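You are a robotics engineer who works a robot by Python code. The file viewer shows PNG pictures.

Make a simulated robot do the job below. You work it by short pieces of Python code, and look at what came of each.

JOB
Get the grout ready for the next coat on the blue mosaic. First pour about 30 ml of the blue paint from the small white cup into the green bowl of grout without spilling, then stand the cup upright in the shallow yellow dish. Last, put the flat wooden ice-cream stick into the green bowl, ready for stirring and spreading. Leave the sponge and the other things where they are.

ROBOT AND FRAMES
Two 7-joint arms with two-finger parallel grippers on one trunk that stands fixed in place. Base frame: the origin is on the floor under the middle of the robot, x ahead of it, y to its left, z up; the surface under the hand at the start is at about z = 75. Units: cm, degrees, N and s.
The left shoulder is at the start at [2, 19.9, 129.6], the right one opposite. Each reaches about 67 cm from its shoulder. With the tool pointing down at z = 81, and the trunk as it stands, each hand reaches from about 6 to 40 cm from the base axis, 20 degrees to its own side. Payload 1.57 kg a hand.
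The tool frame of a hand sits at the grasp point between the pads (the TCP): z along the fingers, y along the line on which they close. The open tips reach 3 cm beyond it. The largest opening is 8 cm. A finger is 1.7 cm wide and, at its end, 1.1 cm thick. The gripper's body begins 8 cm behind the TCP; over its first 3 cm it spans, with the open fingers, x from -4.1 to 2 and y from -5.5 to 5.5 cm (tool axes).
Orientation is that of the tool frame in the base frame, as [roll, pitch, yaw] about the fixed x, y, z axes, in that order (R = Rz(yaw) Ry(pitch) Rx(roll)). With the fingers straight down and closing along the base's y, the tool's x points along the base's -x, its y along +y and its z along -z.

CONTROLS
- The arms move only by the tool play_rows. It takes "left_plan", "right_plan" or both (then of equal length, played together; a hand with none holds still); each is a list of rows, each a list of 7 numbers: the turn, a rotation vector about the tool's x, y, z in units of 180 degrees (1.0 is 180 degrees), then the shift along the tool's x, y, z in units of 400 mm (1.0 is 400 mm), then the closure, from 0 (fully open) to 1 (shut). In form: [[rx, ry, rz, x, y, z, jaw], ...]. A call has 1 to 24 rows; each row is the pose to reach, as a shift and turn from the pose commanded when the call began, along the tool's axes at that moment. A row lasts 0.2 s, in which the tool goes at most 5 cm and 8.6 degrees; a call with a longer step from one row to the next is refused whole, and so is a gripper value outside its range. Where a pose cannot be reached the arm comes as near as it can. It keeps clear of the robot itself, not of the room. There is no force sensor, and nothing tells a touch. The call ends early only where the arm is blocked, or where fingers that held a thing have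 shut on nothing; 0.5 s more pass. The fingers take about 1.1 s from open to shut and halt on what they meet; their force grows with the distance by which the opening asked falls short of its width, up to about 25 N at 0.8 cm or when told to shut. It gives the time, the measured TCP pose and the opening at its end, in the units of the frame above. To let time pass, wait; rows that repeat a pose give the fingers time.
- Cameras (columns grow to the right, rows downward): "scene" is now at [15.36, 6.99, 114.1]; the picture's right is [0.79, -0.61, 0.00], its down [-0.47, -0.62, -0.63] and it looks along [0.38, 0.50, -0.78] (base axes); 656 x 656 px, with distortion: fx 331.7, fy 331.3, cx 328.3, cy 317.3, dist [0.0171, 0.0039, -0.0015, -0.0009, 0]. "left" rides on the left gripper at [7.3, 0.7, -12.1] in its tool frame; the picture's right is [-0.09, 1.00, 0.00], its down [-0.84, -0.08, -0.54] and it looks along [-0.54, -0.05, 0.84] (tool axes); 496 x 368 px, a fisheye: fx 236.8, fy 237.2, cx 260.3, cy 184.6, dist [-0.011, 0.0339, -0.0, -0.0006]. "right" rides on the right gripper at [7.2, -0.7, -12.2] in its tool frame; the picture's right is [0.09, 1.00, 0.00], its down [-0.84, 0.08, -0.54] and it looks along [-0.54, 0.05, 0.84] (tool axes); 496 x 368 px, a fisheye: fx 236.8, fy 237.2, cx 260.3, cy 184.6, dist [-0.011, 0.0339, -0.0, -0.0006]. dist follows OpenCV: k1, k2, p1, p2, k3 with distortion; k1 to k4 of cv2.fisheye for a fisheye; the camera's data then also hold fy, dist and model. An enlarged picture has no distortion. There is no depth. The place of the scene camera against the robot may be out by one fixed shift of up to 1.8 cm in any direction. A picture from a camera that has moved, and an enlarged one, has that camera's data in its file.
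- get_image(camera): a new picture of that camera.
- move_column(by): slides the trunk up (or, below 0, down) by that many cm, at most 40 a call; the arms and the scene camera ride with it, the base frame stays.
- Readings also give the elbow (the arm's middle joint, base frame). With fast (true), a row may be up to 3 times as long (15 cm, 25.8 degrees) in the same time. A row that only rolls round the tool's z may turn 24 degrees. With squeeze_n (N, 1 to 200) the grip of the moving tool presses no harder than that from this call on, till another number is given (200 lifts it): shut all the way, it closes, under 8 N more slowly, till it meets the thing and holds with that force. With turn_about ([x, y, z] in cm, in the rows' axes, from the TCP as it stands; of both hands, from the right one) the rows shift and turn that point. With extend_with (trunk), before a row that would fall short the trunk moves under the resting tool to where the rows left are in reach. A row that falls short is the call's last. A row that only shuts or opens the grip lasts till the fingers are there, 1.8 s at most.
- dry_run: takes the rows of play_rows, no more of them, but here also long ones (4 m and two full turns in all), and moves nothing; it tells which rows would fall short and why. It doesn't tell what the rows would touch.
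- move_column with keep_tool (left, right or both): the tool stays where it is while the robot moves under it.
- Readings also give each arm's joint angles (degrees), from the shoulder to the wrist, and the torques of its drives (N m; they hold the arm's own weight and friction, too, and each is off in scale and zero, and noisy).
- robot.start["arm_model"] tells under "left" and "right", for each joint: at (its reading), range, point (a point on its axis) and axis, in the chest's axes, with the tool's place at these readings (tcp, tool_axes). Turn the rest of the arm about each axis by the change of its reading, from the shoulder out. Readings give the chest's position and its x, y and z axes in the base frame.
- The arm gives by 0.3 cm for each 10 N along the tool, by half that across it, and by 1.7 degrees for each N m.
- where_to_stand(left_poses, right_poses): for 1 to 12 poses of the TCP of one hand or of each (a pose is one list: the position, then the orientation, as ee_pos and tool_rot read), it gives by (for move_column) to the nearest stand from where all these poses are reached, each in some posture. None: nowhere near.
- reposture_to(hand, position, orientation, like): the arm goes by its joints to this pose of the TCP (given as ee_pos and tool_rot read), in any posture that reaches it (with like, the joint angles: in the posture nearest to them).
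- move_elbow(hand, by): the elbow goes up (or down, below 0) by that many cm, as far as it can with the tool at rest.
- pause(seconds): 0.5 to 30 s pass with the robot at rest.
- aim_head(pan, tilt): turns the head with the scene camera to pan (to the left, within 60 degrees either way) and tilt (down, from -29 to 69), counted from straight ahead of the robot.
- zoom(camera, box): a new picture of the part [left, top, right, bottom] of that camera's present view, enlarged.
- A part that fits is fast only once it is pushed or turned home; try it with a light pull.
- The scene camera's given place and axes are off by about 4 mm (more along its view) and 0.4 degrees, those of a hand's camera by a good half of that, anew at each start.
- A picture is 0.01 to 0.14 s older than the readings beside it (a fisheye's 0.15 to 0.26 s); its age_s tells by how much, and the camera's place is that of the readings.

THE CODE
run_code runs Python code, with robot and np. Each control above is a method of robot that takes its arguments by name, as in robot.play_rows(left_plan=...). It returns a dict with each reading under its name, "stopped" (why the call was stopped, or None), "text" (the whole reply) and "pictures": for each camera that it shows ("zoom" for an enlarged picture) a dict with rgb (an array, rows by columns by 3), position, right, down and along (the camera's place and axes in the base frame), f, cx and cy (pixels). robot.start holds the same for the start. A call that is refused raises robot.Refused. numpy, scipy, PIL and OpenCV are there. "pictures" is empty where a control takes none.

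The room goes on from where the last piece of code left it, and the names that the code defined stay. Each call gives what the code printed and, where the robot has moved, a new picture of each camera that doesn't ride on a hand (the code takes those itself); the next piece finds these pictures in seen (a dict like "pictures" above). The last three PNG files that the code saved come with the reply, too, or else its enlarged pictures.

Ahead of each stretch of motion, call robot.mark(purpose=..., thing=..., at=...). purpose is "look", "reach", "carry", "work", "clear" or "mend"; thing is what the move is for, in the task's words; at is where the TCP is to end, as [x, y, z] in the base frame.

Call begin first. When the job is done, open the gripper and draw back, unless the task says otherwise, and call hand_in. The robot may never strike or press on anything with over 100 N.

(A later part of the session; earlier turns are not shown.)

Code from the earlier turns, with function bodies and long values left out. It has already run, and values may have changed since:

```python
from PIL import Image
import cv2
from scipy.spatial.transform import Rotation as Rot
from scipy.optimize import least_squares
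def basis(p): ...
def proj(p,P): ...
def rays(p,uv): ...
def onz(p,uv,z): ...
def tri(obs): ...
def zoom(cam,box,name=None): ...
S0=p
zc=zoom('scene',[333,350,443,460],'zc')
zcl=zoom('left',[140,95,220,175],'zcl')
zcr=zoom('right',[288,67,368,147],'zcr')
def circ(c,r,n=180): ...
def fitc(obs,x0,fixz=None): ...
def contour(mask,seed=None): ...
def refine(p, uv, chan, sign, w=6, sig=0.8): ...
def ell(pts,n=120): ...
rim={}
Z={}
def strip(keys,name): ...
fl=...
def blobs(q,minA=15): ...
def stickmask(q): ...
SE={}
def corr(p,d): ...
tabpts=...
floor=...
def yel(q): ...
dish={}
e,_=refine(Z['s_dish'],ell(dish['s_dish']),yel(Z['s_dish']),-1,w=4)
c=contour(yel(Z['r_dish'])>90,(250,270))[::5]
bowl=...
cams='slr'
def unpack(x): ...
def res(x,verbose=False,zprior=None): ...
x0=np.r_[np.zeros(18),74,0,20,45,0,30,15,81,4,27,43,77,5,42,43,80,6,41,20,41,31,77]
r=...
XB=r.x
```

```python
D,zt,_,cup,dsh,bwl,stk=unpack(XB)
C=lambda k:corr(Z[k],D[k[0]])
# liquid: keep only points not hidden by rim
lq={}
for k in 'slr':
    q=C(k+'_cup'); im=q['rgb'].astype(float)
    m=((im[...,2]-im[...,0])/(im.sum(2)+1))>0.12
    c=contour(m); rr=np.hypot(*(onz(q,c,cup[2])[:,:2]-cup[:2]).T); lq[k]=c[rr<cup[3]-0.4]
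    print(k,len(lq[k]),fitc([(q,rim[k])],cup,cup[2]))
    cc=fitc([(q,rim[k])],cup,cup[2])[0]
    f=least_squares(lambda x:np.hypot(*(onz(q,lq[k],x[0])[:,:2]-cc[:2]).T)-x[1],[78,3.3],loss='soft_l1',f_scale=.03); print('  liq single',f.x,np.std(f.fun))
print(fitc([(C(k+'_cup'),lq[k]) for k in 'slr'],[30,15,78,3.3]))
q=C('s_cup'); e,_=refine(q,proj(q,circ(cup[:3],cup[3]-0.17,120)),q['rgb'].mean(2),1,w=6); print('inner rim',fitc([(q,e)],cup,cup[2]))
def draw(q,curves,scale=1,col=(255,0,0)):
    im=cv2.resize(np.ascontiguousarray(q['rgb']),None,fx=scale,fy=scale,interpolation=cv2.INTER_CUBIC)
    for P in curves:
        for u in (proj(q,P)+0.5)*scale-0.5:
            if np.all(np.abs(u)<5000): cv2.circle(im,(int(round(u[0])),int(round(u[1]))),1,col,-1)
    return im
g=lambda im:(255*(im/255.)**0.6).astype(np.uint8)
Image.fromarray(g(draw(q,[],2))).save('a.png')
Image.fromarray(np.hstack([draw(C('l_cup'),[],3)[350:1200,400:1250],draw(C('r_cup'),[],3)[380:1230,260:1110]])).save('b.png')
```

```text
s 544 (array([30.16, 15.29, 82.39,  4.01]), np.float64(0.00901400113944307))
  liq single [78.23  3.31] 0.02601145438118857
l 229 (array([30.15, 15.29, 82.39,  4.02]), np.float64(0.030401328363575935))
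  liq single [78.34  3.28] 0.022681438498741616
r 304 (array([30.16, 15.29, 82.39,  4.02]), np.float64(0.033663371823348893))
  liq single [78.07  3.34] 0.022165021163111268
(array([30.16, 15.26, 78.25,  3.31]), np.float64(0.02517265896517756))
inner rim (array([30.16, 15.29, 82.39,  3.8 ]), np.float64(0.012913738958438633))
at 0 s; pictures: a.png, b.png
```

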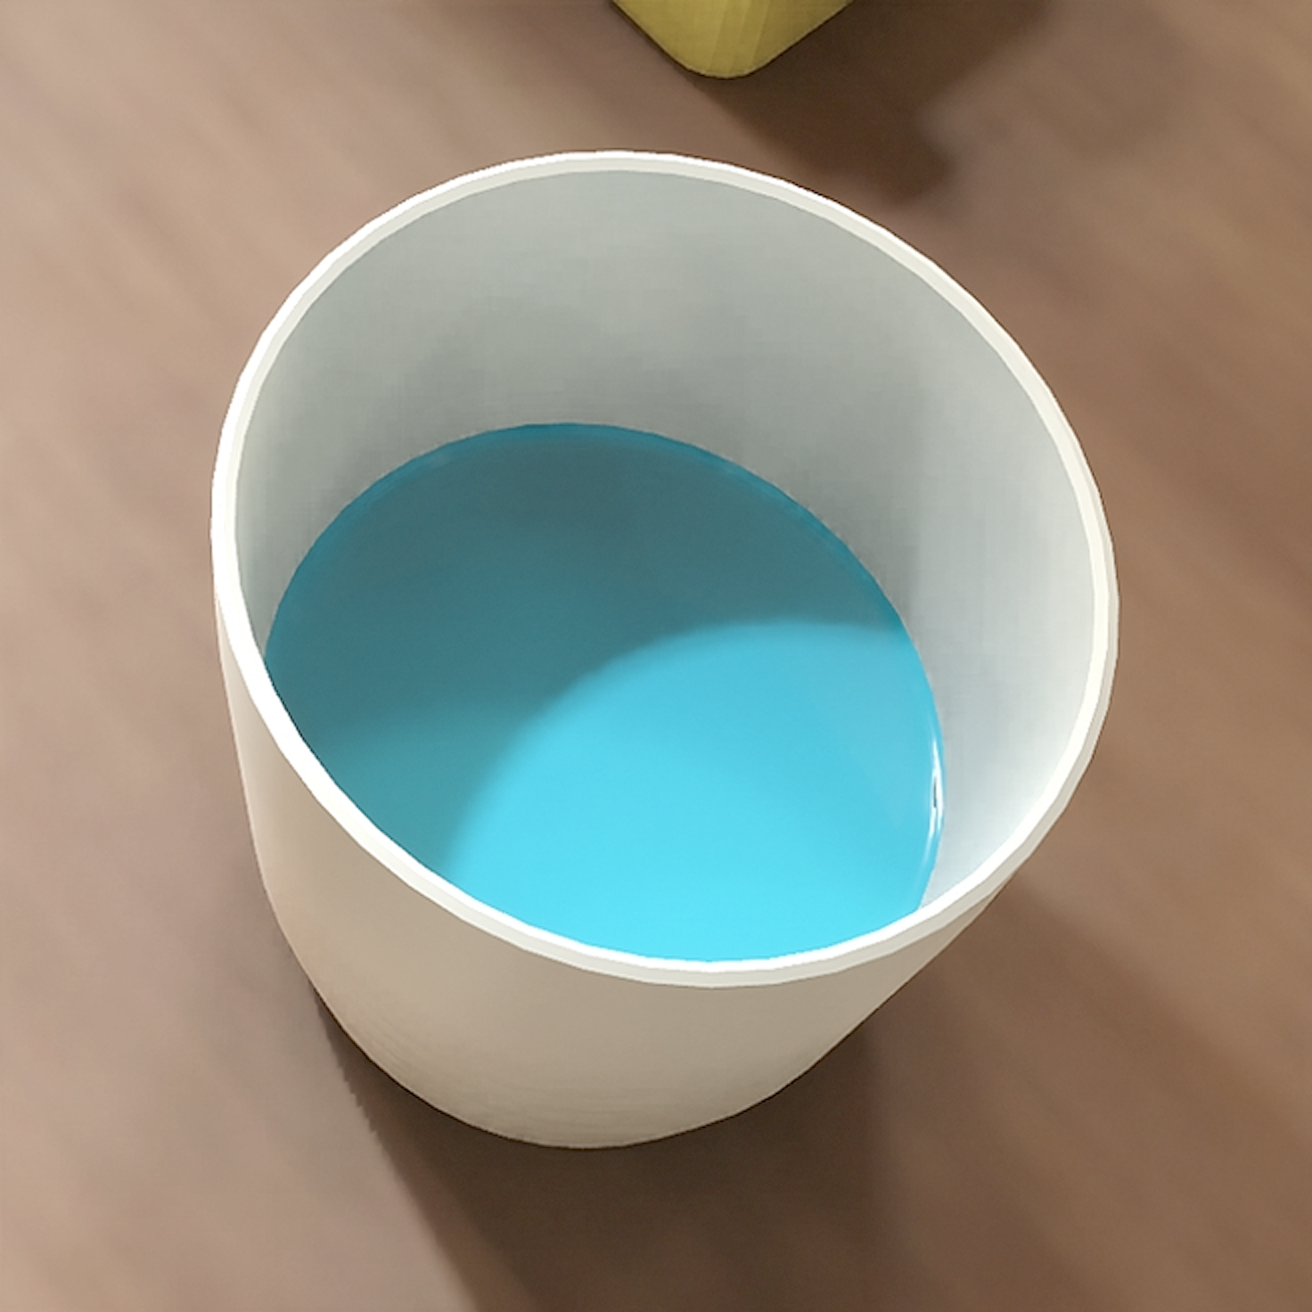

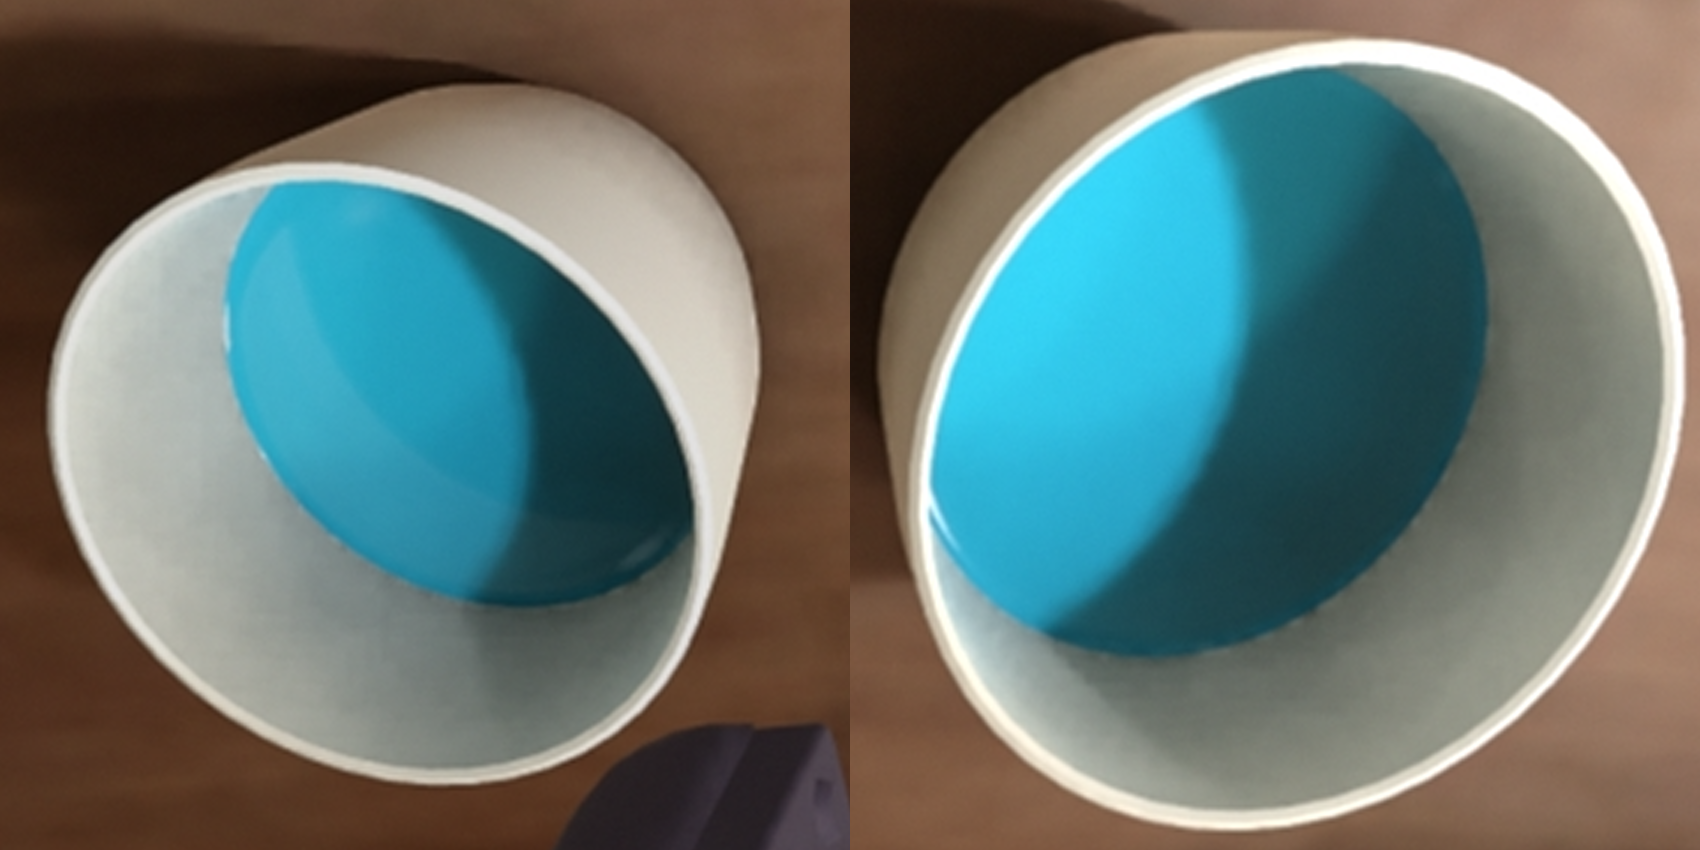

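```python
sil={'s_cup':(np.array([(218,620),(232,720),(247,810),(266,890),(295,960),(330,1012),(380,1066),(440,1110),(510,1139),(580,1149),(650,1140),(720,1118),(780,1083),(835,1038),(890,990),(950,935)])+.5)/2-.5,
'l_cup':(np.array([(260,152),(330,121),(400,94),(450,84),(510,83),(570,96),(630,126),(690,180),(735,250),(757,320),(759,380),(745,460),(730,530)])+[400,350]+.5)/3-.5,
'r_cup':(np.array([(1290,34),(1220,30),(1160,33),(1100,48),(1030,85),(960,155),(905,245),(880,330),(880,400),(893,490)])-[850,0]+[260,380]+.5)/3-.5}
for h in (0,0.25,0.5,0.75,1,1.5,2,3,4,5,6,7):
    print(h,[round(float(np.hypot(*(onz(C(k),uv,zt+h)[:,:2]-cup[:2]).T).min()),2) for k,uv in sil.items()])
for k,uv in sil.items():
    for h in (0,0.5,1,1.5): print(k,h,np.hypot(*(onz(C(k),uv,zt+h)[:,:2]-cup[:2]).T))
H=cup[2]-zt
def rin(h): return 3.81+(h-H)*(3.81-3.31)/(4.14)
def vol_plane(n,d,hb=0.4,rf=rin):
    # volume of the inside with n.p<d (cup frame, origin at base centre), n = world up in cup frame
    hs=np.linspace(hb,H,800); r=rf(hs); s=np.hypot(n[0],n[1])+1e-9
    a=np.clip((d-n[2]*hs)/s/r,-1,1); A=r*r*(np.arccos(-a)+a*np.sqrt(1-a*a)); return np.trapezoid(A,hs) if hasattr(np,'trapezoid') else np.trapz(A,hs)
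def cap(th,hb=0.4,head=0):
    t=np.radians(th); n=np.array([-np.sin(t),0,np.cos(t)]); return vol_plane(n,n@[3.81,0,H]+head,hb)
from scipy.optimize import brentq
for hb in (0.2,0.4,0.7,1.0):
    V0=vol_plane([0,0,1],78.25-zt,hb); a=brentq(lambda t:cap(t,hb)-V0,10,89); b=brentq(lambda t:cap(t,hb)-V0+30,10,89)
    print(hb,V0,a,b,[round(V0-cap(t,hb),1) for t in (54,56,58,60,62,64,66)])
```

```text
0 [2.87, 2.72, 2.88]
0.25 [2.95, 2.82, 2.95]
0.5 [3.02, 2.92, 3.01]
0.75 [3.1, 3.02, 3.08]
1 [3.17, 3.1, 3.15]
1.5 [3.26, 3.26, 3.28]
2 [3.34, 3.35, 3.38]
3 [3.47, 3.49, 3.52]
4 [3.6, 3.63, 3.61]
5 [3.74, 3.78, 3.74]
6 [3.85, 3.89, 3.88]
7 [3.98, 4.07, 4.05]
s_cup 0 [4.32 3.63 3.22 3.03 2.94 2.88 2.87 2.89 2.9  2.91 2.9  2.96 3.05 3.22 3.55 4.07]
s_cup 0.5 [4.21 3.58 3.23 3.1  3.05 3.02 3.03 3.06 3.08 3.07 3.04 3.06 3.11 3.23 3.51 3.98]
s_cup 1 [4.12 3.55 3.26 3.18 3.17 3.17 3.2  3.24 3.25 3.24 3.18 3.17 3.18 3.25 3.48 3.9 ]
s_cup 1.5 [4.03 3.52 3.3  3.27 3.3  3.32 3.37 3.41 3.43 3.4  3.33 3.29 3.26 3.29 3.47 3.84]
l_cup 0 [4.15 3.53 3.16 3.01 2.9  2.82 2.76 2.72 2.76 2.89 3.04 3.44 4.08]
l_cup 0.5 [4.05 3.49 3.2  3.1  3.03 3.   2.96 2.92 2.93 3.   3.1  3.41 3.98]
l_cup 1 [3.96 3.47 3.25 3.19 3.18 3.18 3.16 3.12 3.1  3.13 3.17 3.39 3.9 ]
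l_cup 1.5 [3.88 3.46 3.32 3.31 3.33 3.36 3.36 3.32 3.28 3.26 3.26 3.39 3.83]
r_cup 0 [3.4  3.18 3.08 3.02 2.96 2.88 2.94 3.06 3.16 3.47]
r_cup 0.5 [3.4  3.22 3.16 3.12 3.08 3.01 3.06 3.15 3.21 3.47]
r_cup 1 [3.41 3.26 3.23 3.22 3.2  3.15 3.18 3.24 3.28 3.48]
r_cup 1.5 [3.43 3.32 3.31 3.32 3.32 3.28 3.3  3.34 3.34 3.5 ]
0.2 97.85624631862693 49.19598060017388 56.1166187831471 [np.float64(21.3), np.float64(29.5), np.float64(37.4), np.float64(44.9), np.float64(51.9), np.float64(58.5), np.float64(64.7)]
0.4 92.32401784239137 49.272287741055905 56.541273586000955 [np.float64(20.1), np.float64(27.9), np.float64(35.4), np.float64(42.5), np.float64(49.1), np.float64(55.4), np.float64(61.2)]
0.7 84.13028730169282 49.39765983254103 57.303427628391184 [np.float64(18.2), np.float64(25.5), np.float64(32.3), np.float64(38.8), np.float64(44.9), np.float64(50.6), np.float64(55.9)]
1.0 75.68602928239093 49.65252034834609 58.39028509683943 [np.float64(15.9), np.float64(22.5), np.float64(28.8), np.float64(34.7), np.float64(40.3), np.float64(45.4), np.float64(50.2)]
at 0 s; pictures: none, as the robot has not moved
```

```python
AM=robot.start['arm_model']['left']
def fk(q,chest=np.array([0,0,129.63]),allp=False):
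    Rm=np.eye(3);t=np.zeros(3);pts=[]
    for i in range(7):
        a=np.array(AM['axis'][i]);pt=np.array(AM['point'][i]); pts.append(Rm@pt+t+chest)
        Ri=Rot.from_rotvec(a/np.linalg.norm(a)*np.radians(q[i]-AM['at'][i])).as_matrix()
        t=t+Rm@(pt-Ri@pt);Rm=Rm@Ri
    P=Rm@np.array(AM['tcp'])+t+chest;T=Rm@np.array(AM['tool_axes']).T
    return (P,T,np.array(pts)) if allp else (P,T)
def Rside(head,pitch):
    h=np.radians(head);p_=np.radians(pitch)
    z=np.array([np.cos(h)*np.cos(p_),np.sin(h)*np.cos(p_),-np.sin(p_)]);x=np.array([np.cos(h)*np.sin(p_),np.sin(h)*np.sin(p_),np.cos(p_)])
    return np.c_[x,np.cross(z,x),z]
def rpy(Rm): return Rot.from_matrix(Rm).as_euler('xyz',degrees=True)
def RM(e): return Rot.from_euler('xyz',e,degrees=True).as_matrix()
lo,hi=np.array(AM['range']).T
def ik(P,T,dz,q0):
    ch=np.array([0,0,129.63+dz])
    def f(q):
        p_,t=fk(q,ch); return np.r_[p_-P,20*Rot.from_matrix(t@T.T).as_rotvec(),0.001*(q-q0)]
    r=least_squares(f,q0,bounds=(lo,hi)); return np.round(r.x),round(float(np.linalg.norm(r.fun[:6])),2),np.round(fk(r.x,ch,True)[2][3])
poses={'pre':([22.5,19.7,84],Rside(-30,27)),'grasp':([29,16,80],Rside(-30,27)),'pour0':([35,42.5,86],Rside(-15,40)),'pour':([36.5,42.3,86],Rside(-15,85)),'dish':([25.3,42,80.3],Rside(0,27)),'dishback':([19,42,83.5],Rside(0,27)),'stick':([41.2,26,81],Rside(90,90)),'stick2':([41.2,26,81],Rside(-90,90))}
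for dz in (-8,-12):
  print(dz)
  for k,(P,T) in poses.items():
    w=np.array(P)-21*T[:,2]; print(k,round(np.linalg.norm(w-[2,19.9,129.6+dz]),1),ik(np.array(P),T,dz,np.array([10,35,0,70,0,0,0.])))
print(robot.where_to_stand(left_poses=[list(map(float,P))+list(map(float,rpy(T))) for P,T in poses.values()])['text'])
print(onz(corr(S0,D['s']),[(0,655),(0,400),(0,260),(328,655),(195,123),(100,395),(100,250)],zt))
```

```text
-8
pre 29.8 (array([-49.,  31.,  -0., 113., -66.,  15., -99.]), 0.0, array([-12.,  32., 106.]))
grasp 34.3 (array([-25.,  32., -19.,  98., -71.,   6., -92.]), 0.0, array([ -5.,  32., 102.]))
pour0 38.9 (array([-18.,  67., -10.,  79., -51.,  20., -71.]), 0.0, array([  1.,  42., 112.]))
pour 42.5 (array([  48.,   58.,  -57.,   59., -104.,   71.,  -19.]), 0.0, array([ 14.,  39., 113.]))
dish 39.0 (array([ -34.,   26.,   23.,   78.,  -49.,   27., -106.]), 0.0, array([ -8.,  31., 103.]))
dishback 36.2 (array([ -49.,   20.,   34.,   90.,  -49.,   32., -104.]), 0.0, array([-13.,  30., 106.]))
stick 44.2 (array([ 43.,  18., -24.,  47.,  29., -85., -86.]), 0.0, array([ 19.,  26., 106.]))
stick2 44.2 (array([ 41.,   2.,  15.,  47.,  -8., -88.,  77.]), 0.0, array([ 20.,  22., 105.]))
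-12
pre 26.1 (array([-43.,  70., -28., 124., -87., -26., -57.]), 0.0, array([ -3.,  42., 109.]))
grasp 30.6 (array([-15.,  54., -43., 110., -65., -16., -80.]), 0.0, array([ -0.,  38., 102.]))
pour0 36.7 (array([-33.,  75.,   4.,  88., -53.,  18., -61.]), 0.0, array([  1.,  43., 111.]))
pour 41.3 (array([  49.,   62.,  -52.,   67., -105.,   78.,  -16.]), 0.0, array([ 13.,  40., 110.]))
dish 35.8 (array([-43.,  29.,  26.,  92., -55.,  21., -92.]), 0.0, array([-10.,  33., 101.]))
dishback 33.1 (array([-57.,  21.,  38., 102., -54.,  29., -93.]), 0.0, array([-15.,  30., 104.]))
stick 42.6 (array([ 43.,  23., -28.,  59.,  35., -93., -81.]), 0.0, array([ 19.,  28., 103.]))
stick2 42.6 (array([ 41.,  -0.,  18.,  59., -12., -98.,  74.]), 0.0, array([ 20.,  21., 101.]))
by: -10.0
[[ -8.33  20.27  74.85]
 [ -5.87  46.86  74.85]
 [ -2.42  77.4   74.85]
 [ 12.88   3.28  74.85]
 [ 48.92 112.97  74.85]
 [  4.01  40.05  74.85]
 [ 11.86  70.27  74.85]]
at 0 s; pictures: scene
```

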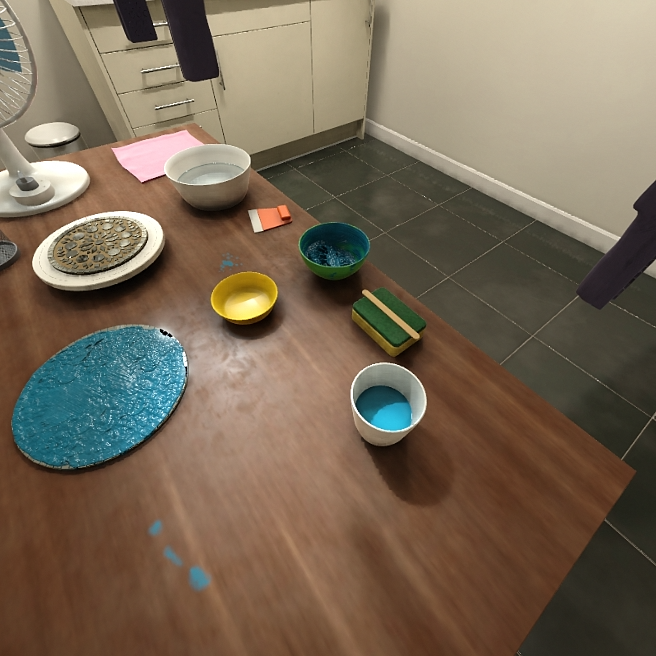

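```python
robot.mark(purpose='look',thing='room between trunk and table',at=[23,32.5,112.1])
r=robot.aim_head(pan=60,tilt=69); print(r['text'])
```

```text
t: 1.2
left_ee_pos: [23.0, 32.47, 112.09]
left_tool_rot: [179.9, 0.0, 179.9]
left_gripper_width: 8.02
left_joint angles: [22.8, 94.7, -16.0, 129.0, -82.4, 92.7, -142.4]
left_joint torques: [4.09, 5.6, 2.95, -0.12, -0.11, 0.01, -0.05]
left_elbow: [3.71, 43.8, 131.74]
right_ee_pos: [29.33, 3.12, 108.25]
right_tool_rot: [-179.9, 0.1, -180.0]
right_gripper_width: 8.01
right_joint angles: [84.0, 3.7, -84.3, 92.1, -95.8, 95.5, -92.2]
right_joint torques: [6.29, -1.29, 4.05, 0.29, 0.1, -0.02, 0.07]
right_elbow: [25.96, -18.72, 127.65]
trunk travel left (down, up): [-67.1, 56.9]
chest position: [-0.01, 0.03, 129.63]
chest axes: [[1.0, 0.0, 0.0], [0.0, 1.0, 0.0], [0.0, 0.0, 1.0]]
head pan, tilt: [60.0, 68.7]
at 1 s; pictures: scene
```

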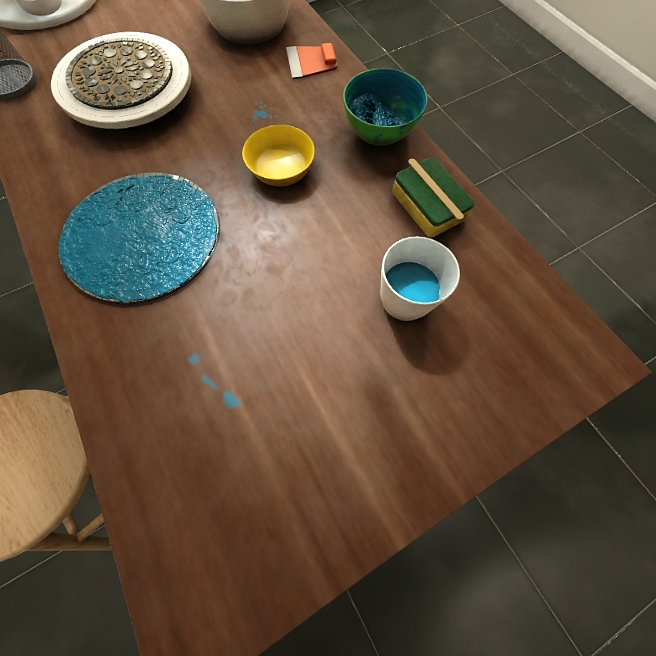

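```python
S1=seen['scene'];print({k:v for k,v in S1.items() if k!='rgb'})
for P in ([0,0],[0,7],[7,7],[-8,0],[-8,8]): print(P,proj(S1,[P+[z] for z in (75,85,90,95,100,105)]).round().tolist())
print(onz(S1,[(140,655),(0,170),(260,655),(651,371)],zt))
z1=zoom('scene',[365,222,475,332]); q=corr(z1,D['s'])
e,_=refine(q,proj(q,circ(cup[:3],cup[3],120)),q['rgb'].mean(2),-1,w=16); print(fitc([(q,e)],cup,cup[2]))
z2=zoom('scene',[225,100,335,210]); q2=corr(z2,D['s'])
Image.fromarray(np.hstack([draw(q,[circ(cup[:3],cup[3],60),circ([*cup[:2],zt],2.85,60)]),draw(q2,[circ(dsh[:3],dsh[3],60),circ([*dsh[:2],zt],3.8,60)])])).save('a.png')
import inspect
print([m for m in dir(robot) if not m.startswith('_')])
```

```text
{'position': array([ 13.13,   5.45, 111.74]), 'right': array([ 0.87, -0.5 ,  0.  ]), 'down': array([-0.47, -0.81, -0.36]), 'along': array([ 0.18,  0.31, -0.93]), 'f': 331.7, 'cx': 328.3, 'cy': 317.3, 'fy': 331.3, 'dist': array([ 0.02,  0.  , -0.  , -0.  ,  0.  ]), 'model': 'radial', 'age_s': 0.052}
[0, 0] [[232.0, 582.0], [187.0, 645.0], [144.0, 707.0], [61.0, 827.0], [-199.0, 1212.0], [-15281.0, 23651.0]]
[0, 7] [[203.0, 505.0], [151.0, 529.0], [105.0, 551.0], [25.0, 589.0], [-153.0, 677.0], [-1148.0, 1198.0]]
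[7, 7] [[268.0, 465.0], [245.0, 472.0], [225.0, 478.0], [192.0, 488.0], [130.0, 508.0], [-43.0, 563.0]]
[-8, 0] [[143.0, 643.0], [47.0, 748.0], [-59.0, 864.0], [-327.0, 1165.0], [-2466.0, 3617.0], [-25416060.0, 27213185.0]]
[-8, 8] [[117.0, 545.0], [22.0, 590.0], [-69.0, 634.0], [-248.0, 722.0], [-842.0, 1031.0], [-19909.0, 10859.0]]
[[-8.56 -0.62 74.85]
 [-8.34 59.86 74.85]
 [ 0.04 -5.76 74.85]
 [47.97 -5.51 74.85]]
(array([30.11, 15.22, 82.39,  4.01]), np.float64(0.04002907583615629))
['Refused', 'start']
at 1 s; pictures: a.png
```

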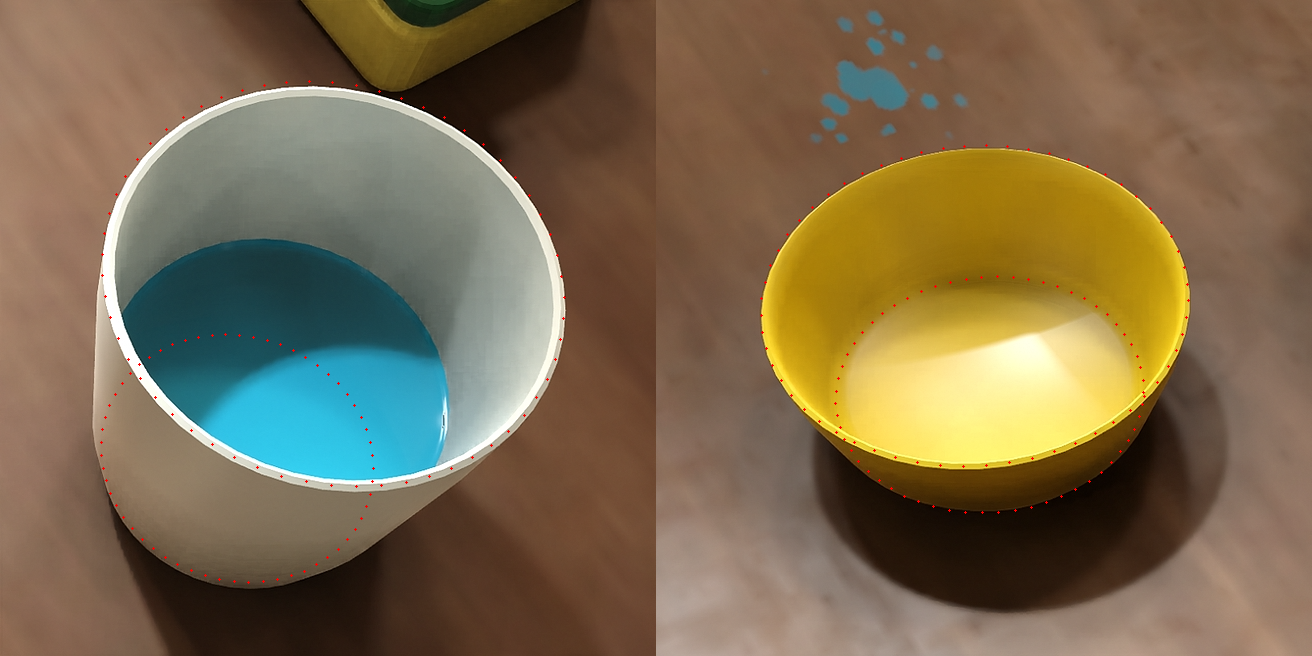

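```python
HD,PT,HG=-20,25,4.4
TG=Rside(HD,PT); PG=np.array([cup[0],cup[1],zt+HG])-1.5*TG[:,2]
hv=np.array([np.cos(np.radians(HD)),np.sin(np.radians(HD)),0])
PP=PG-6.5*hv+[0,0,0.4]
robot.mark(purpose='reach',thing='small white cup',at=PG.round(1).tolist())
robot.aim_head(pan=52,tilt=44)
r=robot.move_column(by=-10); print(r['text'])
CMD=[np.array(r['left_ee_pos'],float),RM(r['left_tool_rot'])]; LAST=r
def torows(path,jaw):
    P0,T0=CMD; jaw=np.broadcast_to(jaw,len(path))
    return [[float(v) for v in np.r_[Rot.from_matrix(T0.T@T).as_rotvec()/np.pi,T0.T@(P-P0)/40,j]] for (P,T),j in zip(path,jaw)]
def steps(path):
    pp=[tuple(CMD)]+list(path)
    return max(np.linalg.norm(a[0]-b[0]) for a,b in zip(pp,pp[1:])),max(np.degrees(Rot.from_matrix(a[1].T@b[1]).magnitude()) for a,b in zip(pp,pp[1:]))
def dry(path,jaw=0):
    print('steps',steps(path)); print(robot.dry_run(left_plan=torows(path,jaw))['text'])
def play(path,jaw,**kw):
    global LAST
    r=robot.play_rows(left_plan=torows(path,jaw),**kw); LAST=r
    CMD[0],CMD[1]=np.array(path[-1][0]),np.array(path[-1][1])
    print('t',r['t'],'stopped',r['stopped'],'pos',r['left_ee_pos'],'cmd',CMD[0],'roterr',np.degrees(Rot.from_matrix(RM(r['left_tool_rot'])@CMD[1].T).as_rotvec()),'w',r['left_gripper_width'],'q',r['left_joint angles'],'elbow',r['left_elbow'],'chest',r['chest position'])
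    if r['stopped']: print(r['text'])
    return r
def ease(n,a=0.25):
    t=np.linspace(0,1,2001); v=np.minimum(1,np.minimum(t,1-t)/a); s=np.cumsum(v); s=(s-s[0])/(s[-1]-s[0]); return np.interp(np.arange(1,n+1)/n,t,s)
def bez(pts,s):
    pts=[np.array(p_,float) for p_ in pts]
    while len(pts)>1: pts=[a*(1-s)+b*s for a,b in zip(pts,pts[1:])]
    return pts[0]
def slerp(A,B,s): return A@Rot.from_rotvec(Rot.from_matrix(A.T@B).as_rotvec()*s).as_matrix()
def sim(path,every=2):
    q=np.array(LAST['left_joint angles'],float); dz=LAST['chest position'][2]-129.63
    for i,(P,T) in enumerate(path):
        q,e,el=ik(P,T,dz,np.clip(q,lo+.1,hi-.1))
        if i%every==every-1 or i==len(path)-1: print(i,P.round(1),'tip',(P+3*T[:,2]).round(1),'cam',(P+T@[7.3,.7,-12.1]).round(),'wr',(P-21*T[:,2]).round(),q,e,el)
sr=np.r_[ease(23,0.15),1]; sp=ease(24,0.25)
path=[(bez([CMD[0],CMD[0]+[2,-2,-8],PP-5*hv+[0,2,3],PP],a),slerp(CMD[1],TG,b)) for a,b in zip(sp,sr)]
sim(path);dry(path)
```

```text
t: 4.3
left_ee_pos: [22.92, 32.45, 102.26]
left_tool_rot: [179.9, 0.1, 180.0]
left_gripper_width: 8.02
left_joint angles: [24.0, 94.4, -17.1, 129.0, -82.6, 92.8, -142.4]
left_joint torques: [3.59, 5.02, 2.73, -0.13, -0.22, -0.06, -0.06]
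left_elbow: [4.08, 44.01, 121.92]
right_ee_pos: [29.36, 3.12, 98.3]
right_tool_rot: [-179.9, 0.1, -180.0]
right_gripper_width: 8.01
right_joint angles: [83.7, 3.6, -84.2, 92.0, -96.1, 95.6, -92.3]
right_joint torques: [5.91, -1.7, 3.66, -0.04, 0.04, -0.1, 0.01]
right_elbow: [25.87, -18.61, 117.33]
trunk travel left (down, up): [-57.1, 66.9]
chest position: [0.01, -0.09, 119.9]
chest axes: [[1.0, 0.0, 0.0001], [0.0, 1.0, 0.0], [-0.0001, 0.0, 1.0]]
head pan, tilt: [52.1, 44.1]
1 [ 23.   32.3 101.8] tip [23.  32.2 98.8] cam [ 16.  33. 114.] wr [ 23.  33. 123.] [  24.   96.  -20.  127.  -81.   89. -141.] 0.0 [  4.  44. 123.]
3 [ 23.2  31.9 100.4] tip [23.2 31.4 97.5] cam [ 16.  33. 113.] wr [ 23.  36. 121.] [  25.  101.  -28.  123.  -74.   78. -138.] 0.0 [  3.  44. 124.]
5 [23.3 30.9 98.1] tip [23.4 30.  95.2] cam [ 16.  32. 110.] wr [ 23.  38. 118.] [  25.  104.  -39.  121.  -67.   64. -134.] 0.0 [  2.  44. 124.]
7 [23.  29.5 95.1] tip [23.3 28.1 92.5] cam [ 16.  31. 107.] wr [ 21.  39. 114.] [  23.  105.  -50.  120.  -60.   49. -132.] 0.0 [  2.  44. 124.]
9 [22.4 27.7 92.2] tip [23.  26.1 89.8] cam [ 15.  29. 104.] wr [ 18.  39. 109.] [  22.  104.  -61.  121.  -50.   34. -134.] 0.0 [  2.  44. 124.]
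11 [21.8 25.9 89.4] tip [22.8 24.  87.2] cam [ 15.  27. 102.] wr [ 15.  39. 105.] [  26.  100.  -77.  121.  -30.   21. -146.] 0.0 [  2.  44. 122.]
13 [21.3 23.9 86.8] tip [22.7 22.  84.8] cam [14. 26. 99.] wr [ 12.  37. 100.] [  83.   97. -142.  119.   -0.   13. -172.] 0.0 [  0.  44. 118.]
15 [21.1 22.  84.4] tip [22.8 20.2 82.7] cam [14. 24. 96.] wr [ 9. 34. 96.] [  86.   97. -147.  122.   14.   10. -172.] 3.75 [  0.  44. 118.]
17 [21.3 20.2 82.4] tip [23.4 18.7 80.9] cam [14. 22. 94.] wr [ 6. 31. 93.] [  84.   95. -147.  121.   29.   12. -172.] 7.45 [  1.  44. 118.]
19 [21.9 18.9 81.1] tip [24.3 17.7 79.7] cam [14. 21. 93.] wr [ 5. 27. 90.] [ -48.   36.  -10.  111.    2.    7. -172.] 0.0 [-11.  33. 105.]
21 [22.5 18.2 80.5] tip [25.1 17.2 79.2] cam [15. 20. 92.] wr [ 5. 25. 89.] [ -46.   27.  -10.  109.    3.    7. -172.] 0.0 [-12.  30. 103.]
23 [22.8 18.  80.3] tip [25.3 17.1 79. ] cam [15. 20. 92.] wr [ 5. 24. 89.] [ -46.   25.  -10.  108.    3.    6. -172.] 0.0 [-12.  30. 103.]
steps (np.float64(1.7321170332190525), np.float64(8.348846950606633))
left hand would fall short: row 15, 16, 17, 18, 19, 20, 21, 22, 23, 24 (row 15: joint 3, 7 at its end (1 is at the shoulder); short by 1.3 cm and 7.0 degrees; another posture of the arm reaches the last pose; with extend_with the robot looks for a place from which the rows are in reach)
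at 4 s; pictures: scene
```

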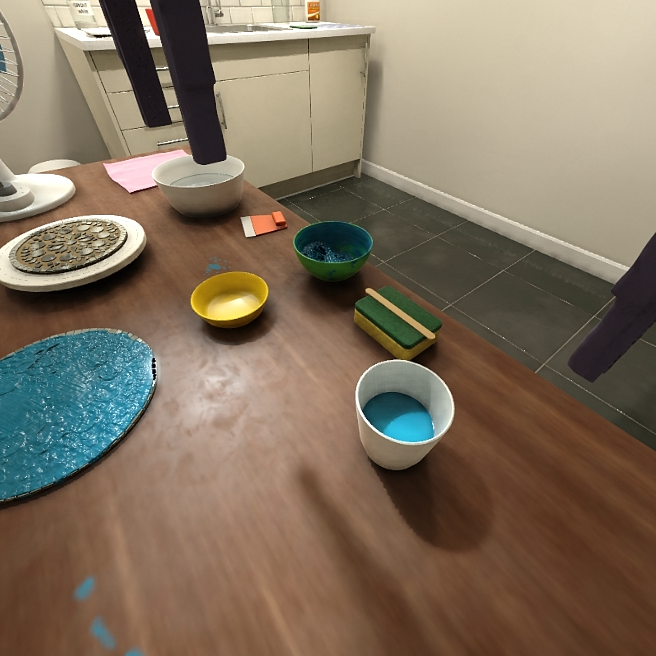

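```python
def hvec(h): return np.array([np.cos(np.radians(h)),np.sin(np.radians(h)),0])
def cup_pose(base,head):
    T=Rside(head,PT); return np.array(base,float)+[0,0,HG]-1.5*T[:,2],T
def pour_pose(lip,head,tilt):
    P,T=cup_pose([0,0,0],head); l=T.T@(hvec(head)*cup[3]+[0,0,H]-P); T2=Rside(head,PT+tilt); return np.array(lip)-T2@l,T2
for HD in (-50,-60):
    print('HD',HD)
    PG,TG=cup_pose([cup[0],cup[1],zt],HD); hv=hvec(HD); PP=PG-6.5*hv+[0,0,0.4]
    n=20; sr=np.r_[ease(n-1,0.18),1]; sp=ease(n,0.3)
    path=[(bez([CMD[0],CMD[0]+[0,0,-8],PP-5*hv+[0,0,2],PP],a),slerp(CMD[1],TG,b)) for a,b in zip(sp,sr)]
    sim(path,3);dry(path)
    HP=-20; lip=np.array([bwl[0],bwl[1],bwl[2]+3.5])-1.5*hvec(HP)
    rest=[(PG,TG),(PG+[0,0,6],TG),cup_pose([31,29,zt+8],-38),cup_pose([33,43,zt+8],HP),pour_pose(lip+[-1,0,3],HP,25),pour_pose(lip,HP,48),pour_pose(lip,HP,62),pour_pose(lip+[-1,0,3],HP,25),cup_pose([*dsh[:2],zt+6],-15),cup_pose([*dsh[:2],zt+.3],-15),cup_pose(np.r_[dsh[:2],zt+1]-7*hvec(-15),-15)]
    full=path[1::2]+rest
    sim(full,1);dry(full)
```

```text
22.  42. 108.] [  14.   94.  -47.  106.  -52.   54. -135.] 0.0 [  4.  44. 120.]
11 [23.  26.3 85.6] tip [23.6 24.1 83.6] cam [18. 30. 98.] wr [ 19.  41. 100.] [   6.   85.  -53.   98.  -31.   41. -141.] 0.0 [  4.  44. 116.]
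14 [23.9 23.2 81.8] tip [25.2 21.  80.2] cam [19. 28. 94.] wr [15. 39. 93.] [  -7.   72.  -49.   91.   -9.   34. -148.] 0.0 [  3.  42. 111.]
17 [24.9 21.6 80.4] tip [26.6 19.5 79.2] cam [19. 27. 92.] wr [13. 36. 89.] [ -15.   63.  -42.   90.    3.   31. -151.] 0.0 [  1.  40. 108.]
19 [25.1 21.3 80.3] tip [26.9 19.2 79. ] cam [20. 27. 92.] wr [13. 36. 89.] [ -15.   62.  -41.   90.    4.   30. -151.] 0.0 [  1.  40. 107.]
steps (np.float64(2.1099343734737235), np.float64(8.877652758283432))
every row is in reach
0 [ 22.9  32.4 101.7] tip [22.9 32.3 98.7] cam [ 16.  33. 114.] wr [ 23.  33. 123.] [  24.   96.  -20.  127.  -80.   89. -141.] 0.0 [  4.  44. 122.]
1 [22.9 32.3 99.9] tip [22.7 31.7 96.9] cam [ 16.  33. 112.] wr [ 24.  36. 120.] [  23.   98.  -27.  120.  -74.   81. -138.] 0.0 [  3.  44. 123.]
2 [22.8 31.5 96.7] tip [22.7 30.5 93.9] cam [ 17.  33. 110.] wr [ 24.  39. 116.] [  20.   99.  -36.  114.  -66.   70. -136.] 0.0 [  3.  44. 123.]
3 [22.8 30.1 92.8] tip [22.7 28.6 90.2] cam [ 17.  32. 106.] wr [ 23.  41. 111.] [  16.   96.  -43.  108.  -57.   59. -135.] 0.0 [  4.  44. 121.]
4 [22.8 28.3 89. ] tip [23.  26.4 86.7] cam [ 18.  31. 102.] wr [ 21.  42. 105.] [  11.   91.  -49.  103.  -46.   49. -137.] 0.0 [  4.  44. 119.]
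5 [23.  26.3 85.6] tip [23.6 24.1 83.6] cam [18. 30. 98.] wr [ 19.  41. 100.] [   4.   85.  -52.   98.  -32.   41. -141.] 0.0 [  4.  44. 116.]
6 [23.6 24.1 82.8] tip [24.6 21.9 81.1] cam [19. 29. 95.] wr [17. 40. 95.] [  -4.   76.  -49.   93.  -17.   36. -145.] 0.0 [  3.  43. 112.]
7 [24.3 22.5 81.1] tip [25.8 20.3 79.7] cam [19. 28. 93.] wr [14. 38. 91.] [ -13.   68.  -43.   90.   -5.   33. -148.] 0.0 [  2.  41. 109.]
8 [24.9 21.6 80.4] tip [26.6 19.5 79.2] cam [19. 27. 92.] wr [13. 36. 89.] [ -17.   63.  -39.   90.    1.   31. -149.] 0.0 [  0.  40. 107.]
9 [25.1 21.3 80.3] tip [26.9 19.2 79. ] cam [20. 27. 92.] wr [13. 36. 89.] [ -16.   62.  -39.   90.    1.   30. -149.] 0.0 [  0.  40. 107.]
10 [29.3 16.3 79.9] tip [31.  14.3 78.6] cam [24. 22. 92.] wr [17. 31. 89.] [  -2.   55.  -49.   90.   -4.   20. -143.] 0.0 [  3.  38. 104.]
11 [29.3 16.3 85.9] tip [31.  14.3 84.6] cam [24. 22. 98.] wr [17. 31. 95.] [  -5.   66.  -45.  108.   -0.   11. -140.] 0.0 [  3.  41. 108.]
12 [29.9 29.8 87.9] tip [32.1 28.2 86.6] cam [ 23.  34. 100.] wr [15. 42. 97.] [ -22.   83.  -34.   98.   35.   31. -159.] 0.0 [  2.  43. 115.]
13 [31.7 43.5 87.9] tip [34.3 42.5 86.6] cam [ 24.  46. 100.] wr [14. 50. 97.] [ -21.   82.  -34.   75.   39.   41. -147.] 0.0 [  2.  43. 115.]
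14 [34.9 43.2 86.9] tip [36.7 42.5 84.6] cam [ 33.  43. 101.] wr [ 22.  48. 103.] [ 14.  84. -50.  81. -46.  23. -62.] 0.0 [  5.  43. 116.]
15 [36.3 43.  86.2] tip [37.2 42.7 83.4] cam [ 39.  41. 100.] wr [ 31.  45. 106.] [ 42.  71. -58.  71. -92.  57. -25.] 0.0 [ 10.  42. 113.]
16 [37.  42.7 87.5] tip [37.2 42.7 84.5] cam [ 43.  40. 100.] wr [ 36.  43. 108.] [  57.   59.  -63.   58. -102.   77.  -24.] 0.0 [ 15.  39. 113.]
17 [34.9 43.2 86.9] tip [36.7 42.5 84.6] cam [ 33.  43. 101.] wr [ 22.  48. 103.] [ 25.  85. -62.  81. -42.  22. -65.] 0.0 [  5.  44. 116.]
18 [25.2 42.4 85.9] tip [27.9 41.7 84.6] cam [17. 44. 98.] wr [ 7. 47. 95.] [ -36.   86.  -40.   85.   67.   52. -172.] 0.01 [  2.  44. 116.]
19 [25.2 42.4 80.2] tip [27.9 41.7 78.9] cam [17. 44. 92.] wr [ 7. 47. 89.] [ -19.   69.  -47.   65.   50.   50. -162.] 0.0 [  0.  42. 109.]
20 [18.5 44.2 80.9] tip [21.1 43.5 79.6] cam [11. 46. 93.] wr [ 0. 49. 90.] [ -31.   71.  -48.   63.   55.   63. -165.] 0.0 [ -2.  42. 111.]
steps (np.float64(13.74554285389053), np.float64(37.0))
every row is in reach
HD -60
2 [ 22.9  32.4 100.9] tip [22.8 32.1 98. ] cam [ 16.  33. 113.] wr [ 24.  35. 122.] [  23.   96.  -21.  124.  -78.   88. -140.] 0.0 [  4.  44. 122.]
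5 [23.  31.7 96.7] tip [22.8 30.7 93.9] cam [ 18.  33. 110.] wr [ 25.  39. 116.] [  18.   95.  -30.  112.  -69.   76. -136.] 0.0 [  4.  44. 121.]
8 [23.4 29.7 90.9] tip [23.3 28.  88.4] cam [ 19.  32. 104.] wr [ 24.  42. 108.] [  12.   88.  -38.  101.  -59.   65. -133.] 0.0 [  5.  44. 118.]
11 [24.2 27.  85.6] tip [24.4 24.8 83.6] cam [20. 31. 99.] wr [ 22.  42. 100.] [   5.   77.  -41.   89.  -46.   56. -132.] 0.0 [  5.  43. 113.]
14 [25.2 24.1 81.8] tip [26.1 21.7 80.2] cam [21. 30. 94.] wr [19. 41. 93.] [  -3.   66.  -39.   81.  -33.   49. -131.] 0.0 [  3.  41. 108.]
17 [26.1 22.4 80.4] tip [27.4 20.  79.2] cam [22. 29. 92.] wr [17. 39. 89.] [  -9.   59.  -36.   79.  -24.   44. -130.] 0.0 [  2.  40. 106.]
19 [26.2 22.1 80.3] tip [27.6 19.7 79. ] cam [22. 29. 92.] wr [17. 39. 89.] [  -9.   58.  -36.   79.  -23.   44. -130.] 0.0 [  2.  39. 106.]
steps (np.float64(2.0717785520666707), np.float64(8.356708523621721))
every row is in reach
0 [ 22.9  32.4 101.7] tip [22.9 32.3 98.7] cam [ 16.  33. 114.] wr [ 23.  33. 123.] [  23.   95.  -19.  127.  -81.   90. -141.] 0.0 [  4.  44. 122.]
1 [22.9 32.3 99.9] tip [22.7 31.8 96.9] cam [ 17.  33. 112.] wr [ 24.  36. 120.] [  21.   96.  -24.  120.  -75.   84. -138.] 0.0 [  4.  44. 122.]
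2 [23.  31.7 96.7] tip [22.8 30.7 93.9] cam [ 18.  33. 110.] wr [ 25.  39. 116.] [  18.   95.  -30.  112.  -69.   76. -136.] 0.0 [  4.  44. 121.]
3 [23.3 30.5 92.8] tip [23.1 29.  90.2] cam [ 18.  33. 106.] wr [ 25.  41. 111.] [  13.   91.  -35.  105.  -62.   68. -134.] 0.0 [  4.  44. 119.]
4 [23.6 28.9 89. ] tip [23.6 27.  86.7] cam [ 19.  32. 102.] wr [ 24.  42. 105.] [   8.   84.  -38.   97.  -55.   61. -133.] 0.0 [  5.  44. 116.]
5 [24.2 27.  85.6] tip [24.4 24.8 83.6] cam [20. 31. 99.] wr [ 22.  42. 100.] [   3.   77.  -39.   89.  -47.   56. -132.] 0.0 [  4.  43. 113.]
6 [24.8 25.  82.8] tip [25.5 22.7 81.1] cam [21. 30. 95.] wr [20. 42. 95.] [  -2.   69.  -38.   83.  -39.   52. -131.] 0.0 [  4.  42. 110.]
7 [25.6 23.4 81.1] tip [26.6 21.  79.7] cam [21. 29. 93.] wr [18. 40. 91.] [  -7.   62.  -36.   80.  -31.   48. -130.] 0.0 [  3.  40. 107.]
8 [26.1 22.4 80.4] tip [27.4 20.  79.2] cam [22. 29. 92.] wr [17. 39. 89.] [ -10.   58.  -34.   79.  -26.   45. -129.] 0.0 [  2.  39. 106.]
9 [26.2 22.1 80.3] tip [27.6 19.7 79. ] cam [22. 29. 92.] wr [17. 39. 89.] [ -10.   57.  -34.   79.  -26.   44. -128.] 0.0 [  2.  39. 106.]
10 [29.5 16.5 79.9] tip [30.8 14.1 78.6] cam [25. 23. 92.] wr [20. 33. 89.] [   0.   51.  -42.   82.  -33.   34. -120.] 0.0 [  4.  37. 104.]
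11 [29.5 16.5 85.9] tip [30.8 14.1 84.6] cam [25. 23. 98.] wr [20. 33. 95.] [  -1.   64.  -42.  100.  -31.   26. -112.] 0.0 [  4.  41. 108.]
12 [29.9 29.8 87.9] tip [32.1 28.2 86.6] cam [ 23.  34. 100.] wr [15. 42. 97.] [ -40.   63.    3.   98.  -21.   29. -115.] 0.0 [ -3.  41. 110.]
13 [31.7 43.5 87.9] tip [34.3 42.5 86.6] cam [ 24.  46. 100.] wr [14. 50. 97.] [ -35.   62.    8.   75.  -15.   36. -113.] 0.0 [ -2.  41. 109.]
14 [34.9 43.2 86.9] tip [36.7 42.5 84.6] cam [ 33.  43. 101.] wr [ 22.  48. 103.] [ -8.  80. -21.  81. -60.  28. -54.] 0.0 [  4.  43. 114.]
15 [36.3 43.  86.2] tip [37.2 42.7 83.4] cam [ 39.  41. 100.] wr [ 31.  45. 106.] [  29.   66.  -36.   71. -101.   64.  -26.] 0.0 [  9.  41. 111.]
16 [37.  42.7 87.5] tip [37.2 42.7 84.5] cam [ 43.  40. 100.] wr [ 36.  43. 108.] [  48.   56.  -44.   58. -112.   83.  -26.] 0.0 [ 14.  39. 111.]
17 [34.9 43.2 86.9] tip [36.7 42.5 84.6] cam [ 33.  43. 101.] wr [ 22.  48. 103.] [ -10.   50.   19.   81. -102.   59.  -47.] 0.0 [  2.  39. 105.]
18 [25.2 42.4 85.9] tip [27.9 41.7 84.6] cam [17. 44. 98.] wr [ 7. 47. 95.] [-28.  21.  49.  85. -80.  62. -86.] 0.0 [ -6.  30. 100.]
19 [25.2 42.4 80.2] tip [27.9 41.7 78.9] cam [17. 44. 92.] wr [ 7. 47. 89.] [ -19.   21.   47.   65.  -79.   64. -102.] 0.0 [-3. 30. 99.]
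20 [18.5 44.2 80.9] tip [21.1 43.5 79.6] cam [11. 46. 93.] wr [ 0. 49. 90.] [ -27.   21.   55.   63.  -73.   73. -107.] 0.0 [ -7.  31. 100.]
steps (np.float64(13.74554285389053), np.float64(37.0))
every row is in reach
at 4 s; pictures: scene
```

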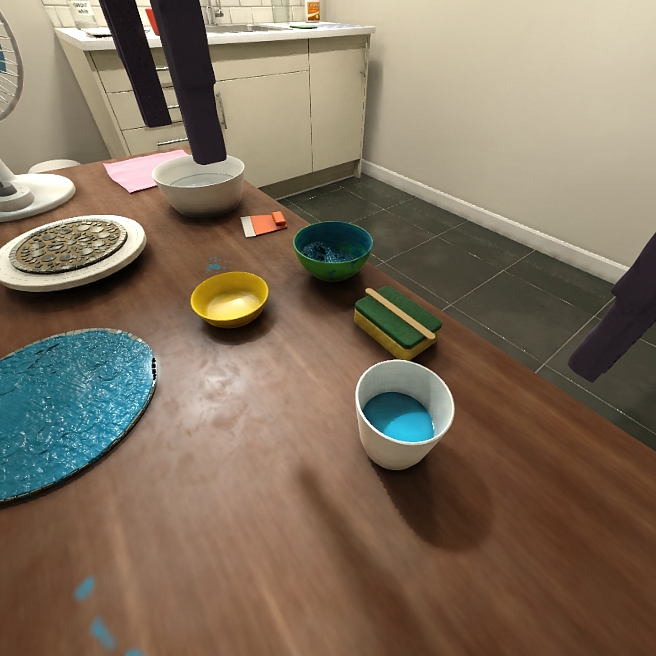

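```python
S2=seen['scene']
def zat(cam,full,P,size,name=None):
    u=proj(full,P)[0]; Hh,W=full['rgb'].shape[:2]
    l=int(np.clip(u[0]-size/2,0,W-size));t=int(np.clip(u[1]-size/2,0,Hh-size)); return zoom(cam,[l,t,l+size,t+size],name)
S2c=corr(S2,D['s'])
Z2={'cup':zat('scene',S2c,[*cup[:2],79],130),'bowl':zat('scene',S2c,[*bwl[:2],78],110),'dish':zat('scene',S2c,[dsh[0],dsh[1]+3,76],120),'sp':zat('scene',S2c,[41.2,25.6,77],110),'bl':zoom('scene',[50,546,160,656])}
r=play(path,0)
L1=robot.get_image(camera='left')['pictures']['left']
Image.fromarray(draw(L1,[circ(cup[:3],cup[3],60),circ([*cup[:2],zt],2.85,60),np.array([CMD[0]+CMD[1]@[x,y,3] for x in (-.85,.85) for y in (-4,4)])],2)).save('a.png')
```

```text
t 8.5 stopped None pos [26.13, 22.02, 80.06] cmd [26.23 22.1  80.28] roterr [-0. -0. -0.] w 8.02 q [-8.5, 58.3, -37.0, 78.8, -22.3, 43.4, -130.7] elbow [1.97, 39.5, 105.67] chest [0.01, -0.09, 119.91]
at 9 s; pictures: scene, a.png
```

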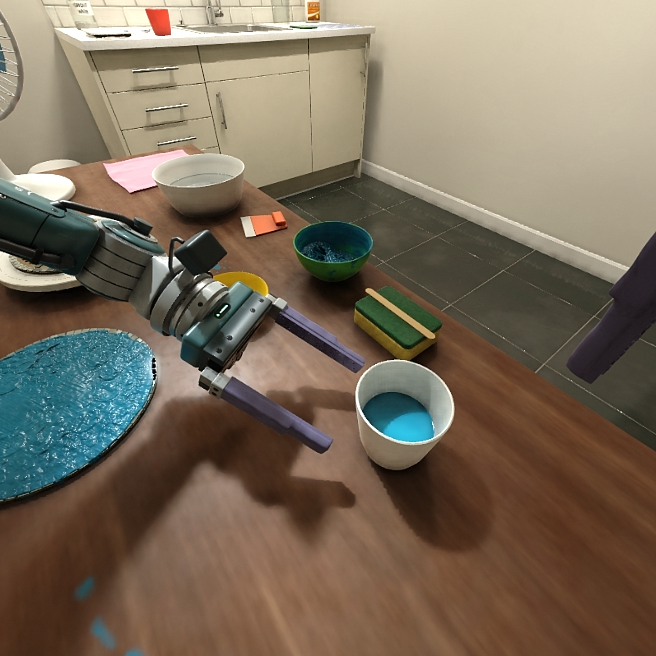

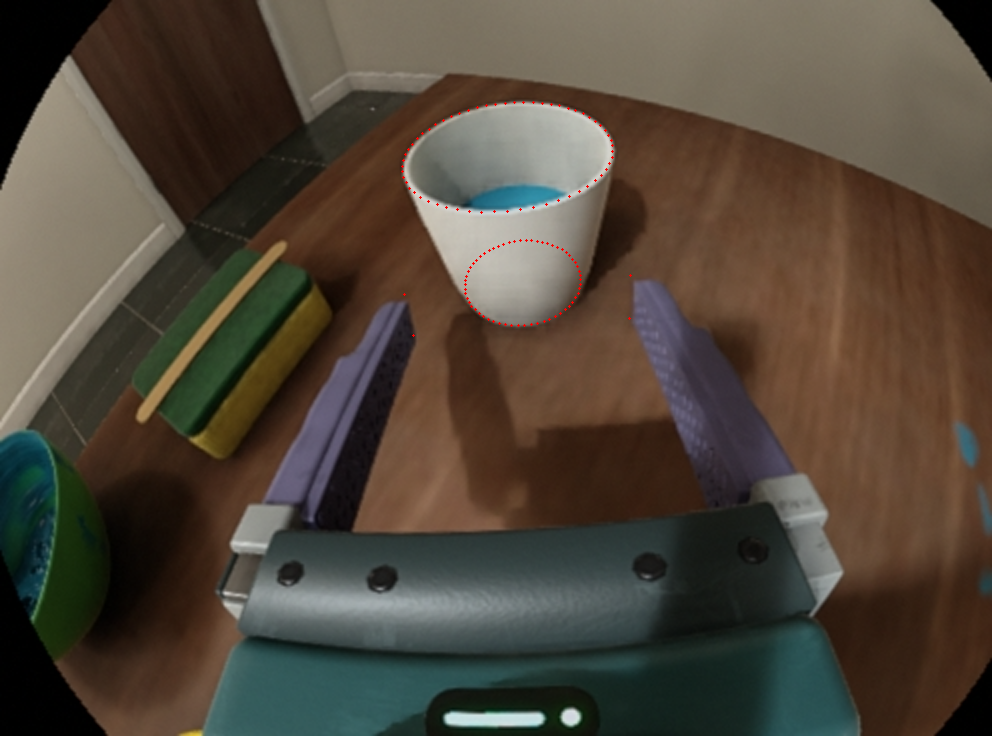

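```python
PM1=np.array(LAST['left_ee_pos']);TM1=RM(LAST['left_tool_rot'])
Z['l1_cup']=zoom('left',[190,40,330,180]); Z['l1_sp']=zoom('left',[55,110,175,230])
Z['s1_f']=zoom('scene',[280,330,460,510])
Image.fromarray(draw(Z['l1_cup'],[],2)).save('a.png');Image.fromarray(draw(Z['l1_sp'],[],2)).save('b.png');Image.fromarray(draw(corr(Z['s1_f'],D['s']),[np.array([PM1+TM1@[x,y,3] for x in (-.85,.85) for y in (-5.1,-4,4,5.1)]),circ(cup[:3],cup[3],60)],2)).save('c.png')
print(TM1.T@(L1['position']-PM1), basis(L1)@TM1)
```

```text
[  7.26   0.67 -12.36] [[-0.09  1.    0.  ]
 [-0.84 -0.08 -0.54]
 [-0.54 -0.05  0.84]]
at 9 s; pictures: a.png, b.png, c.png
```

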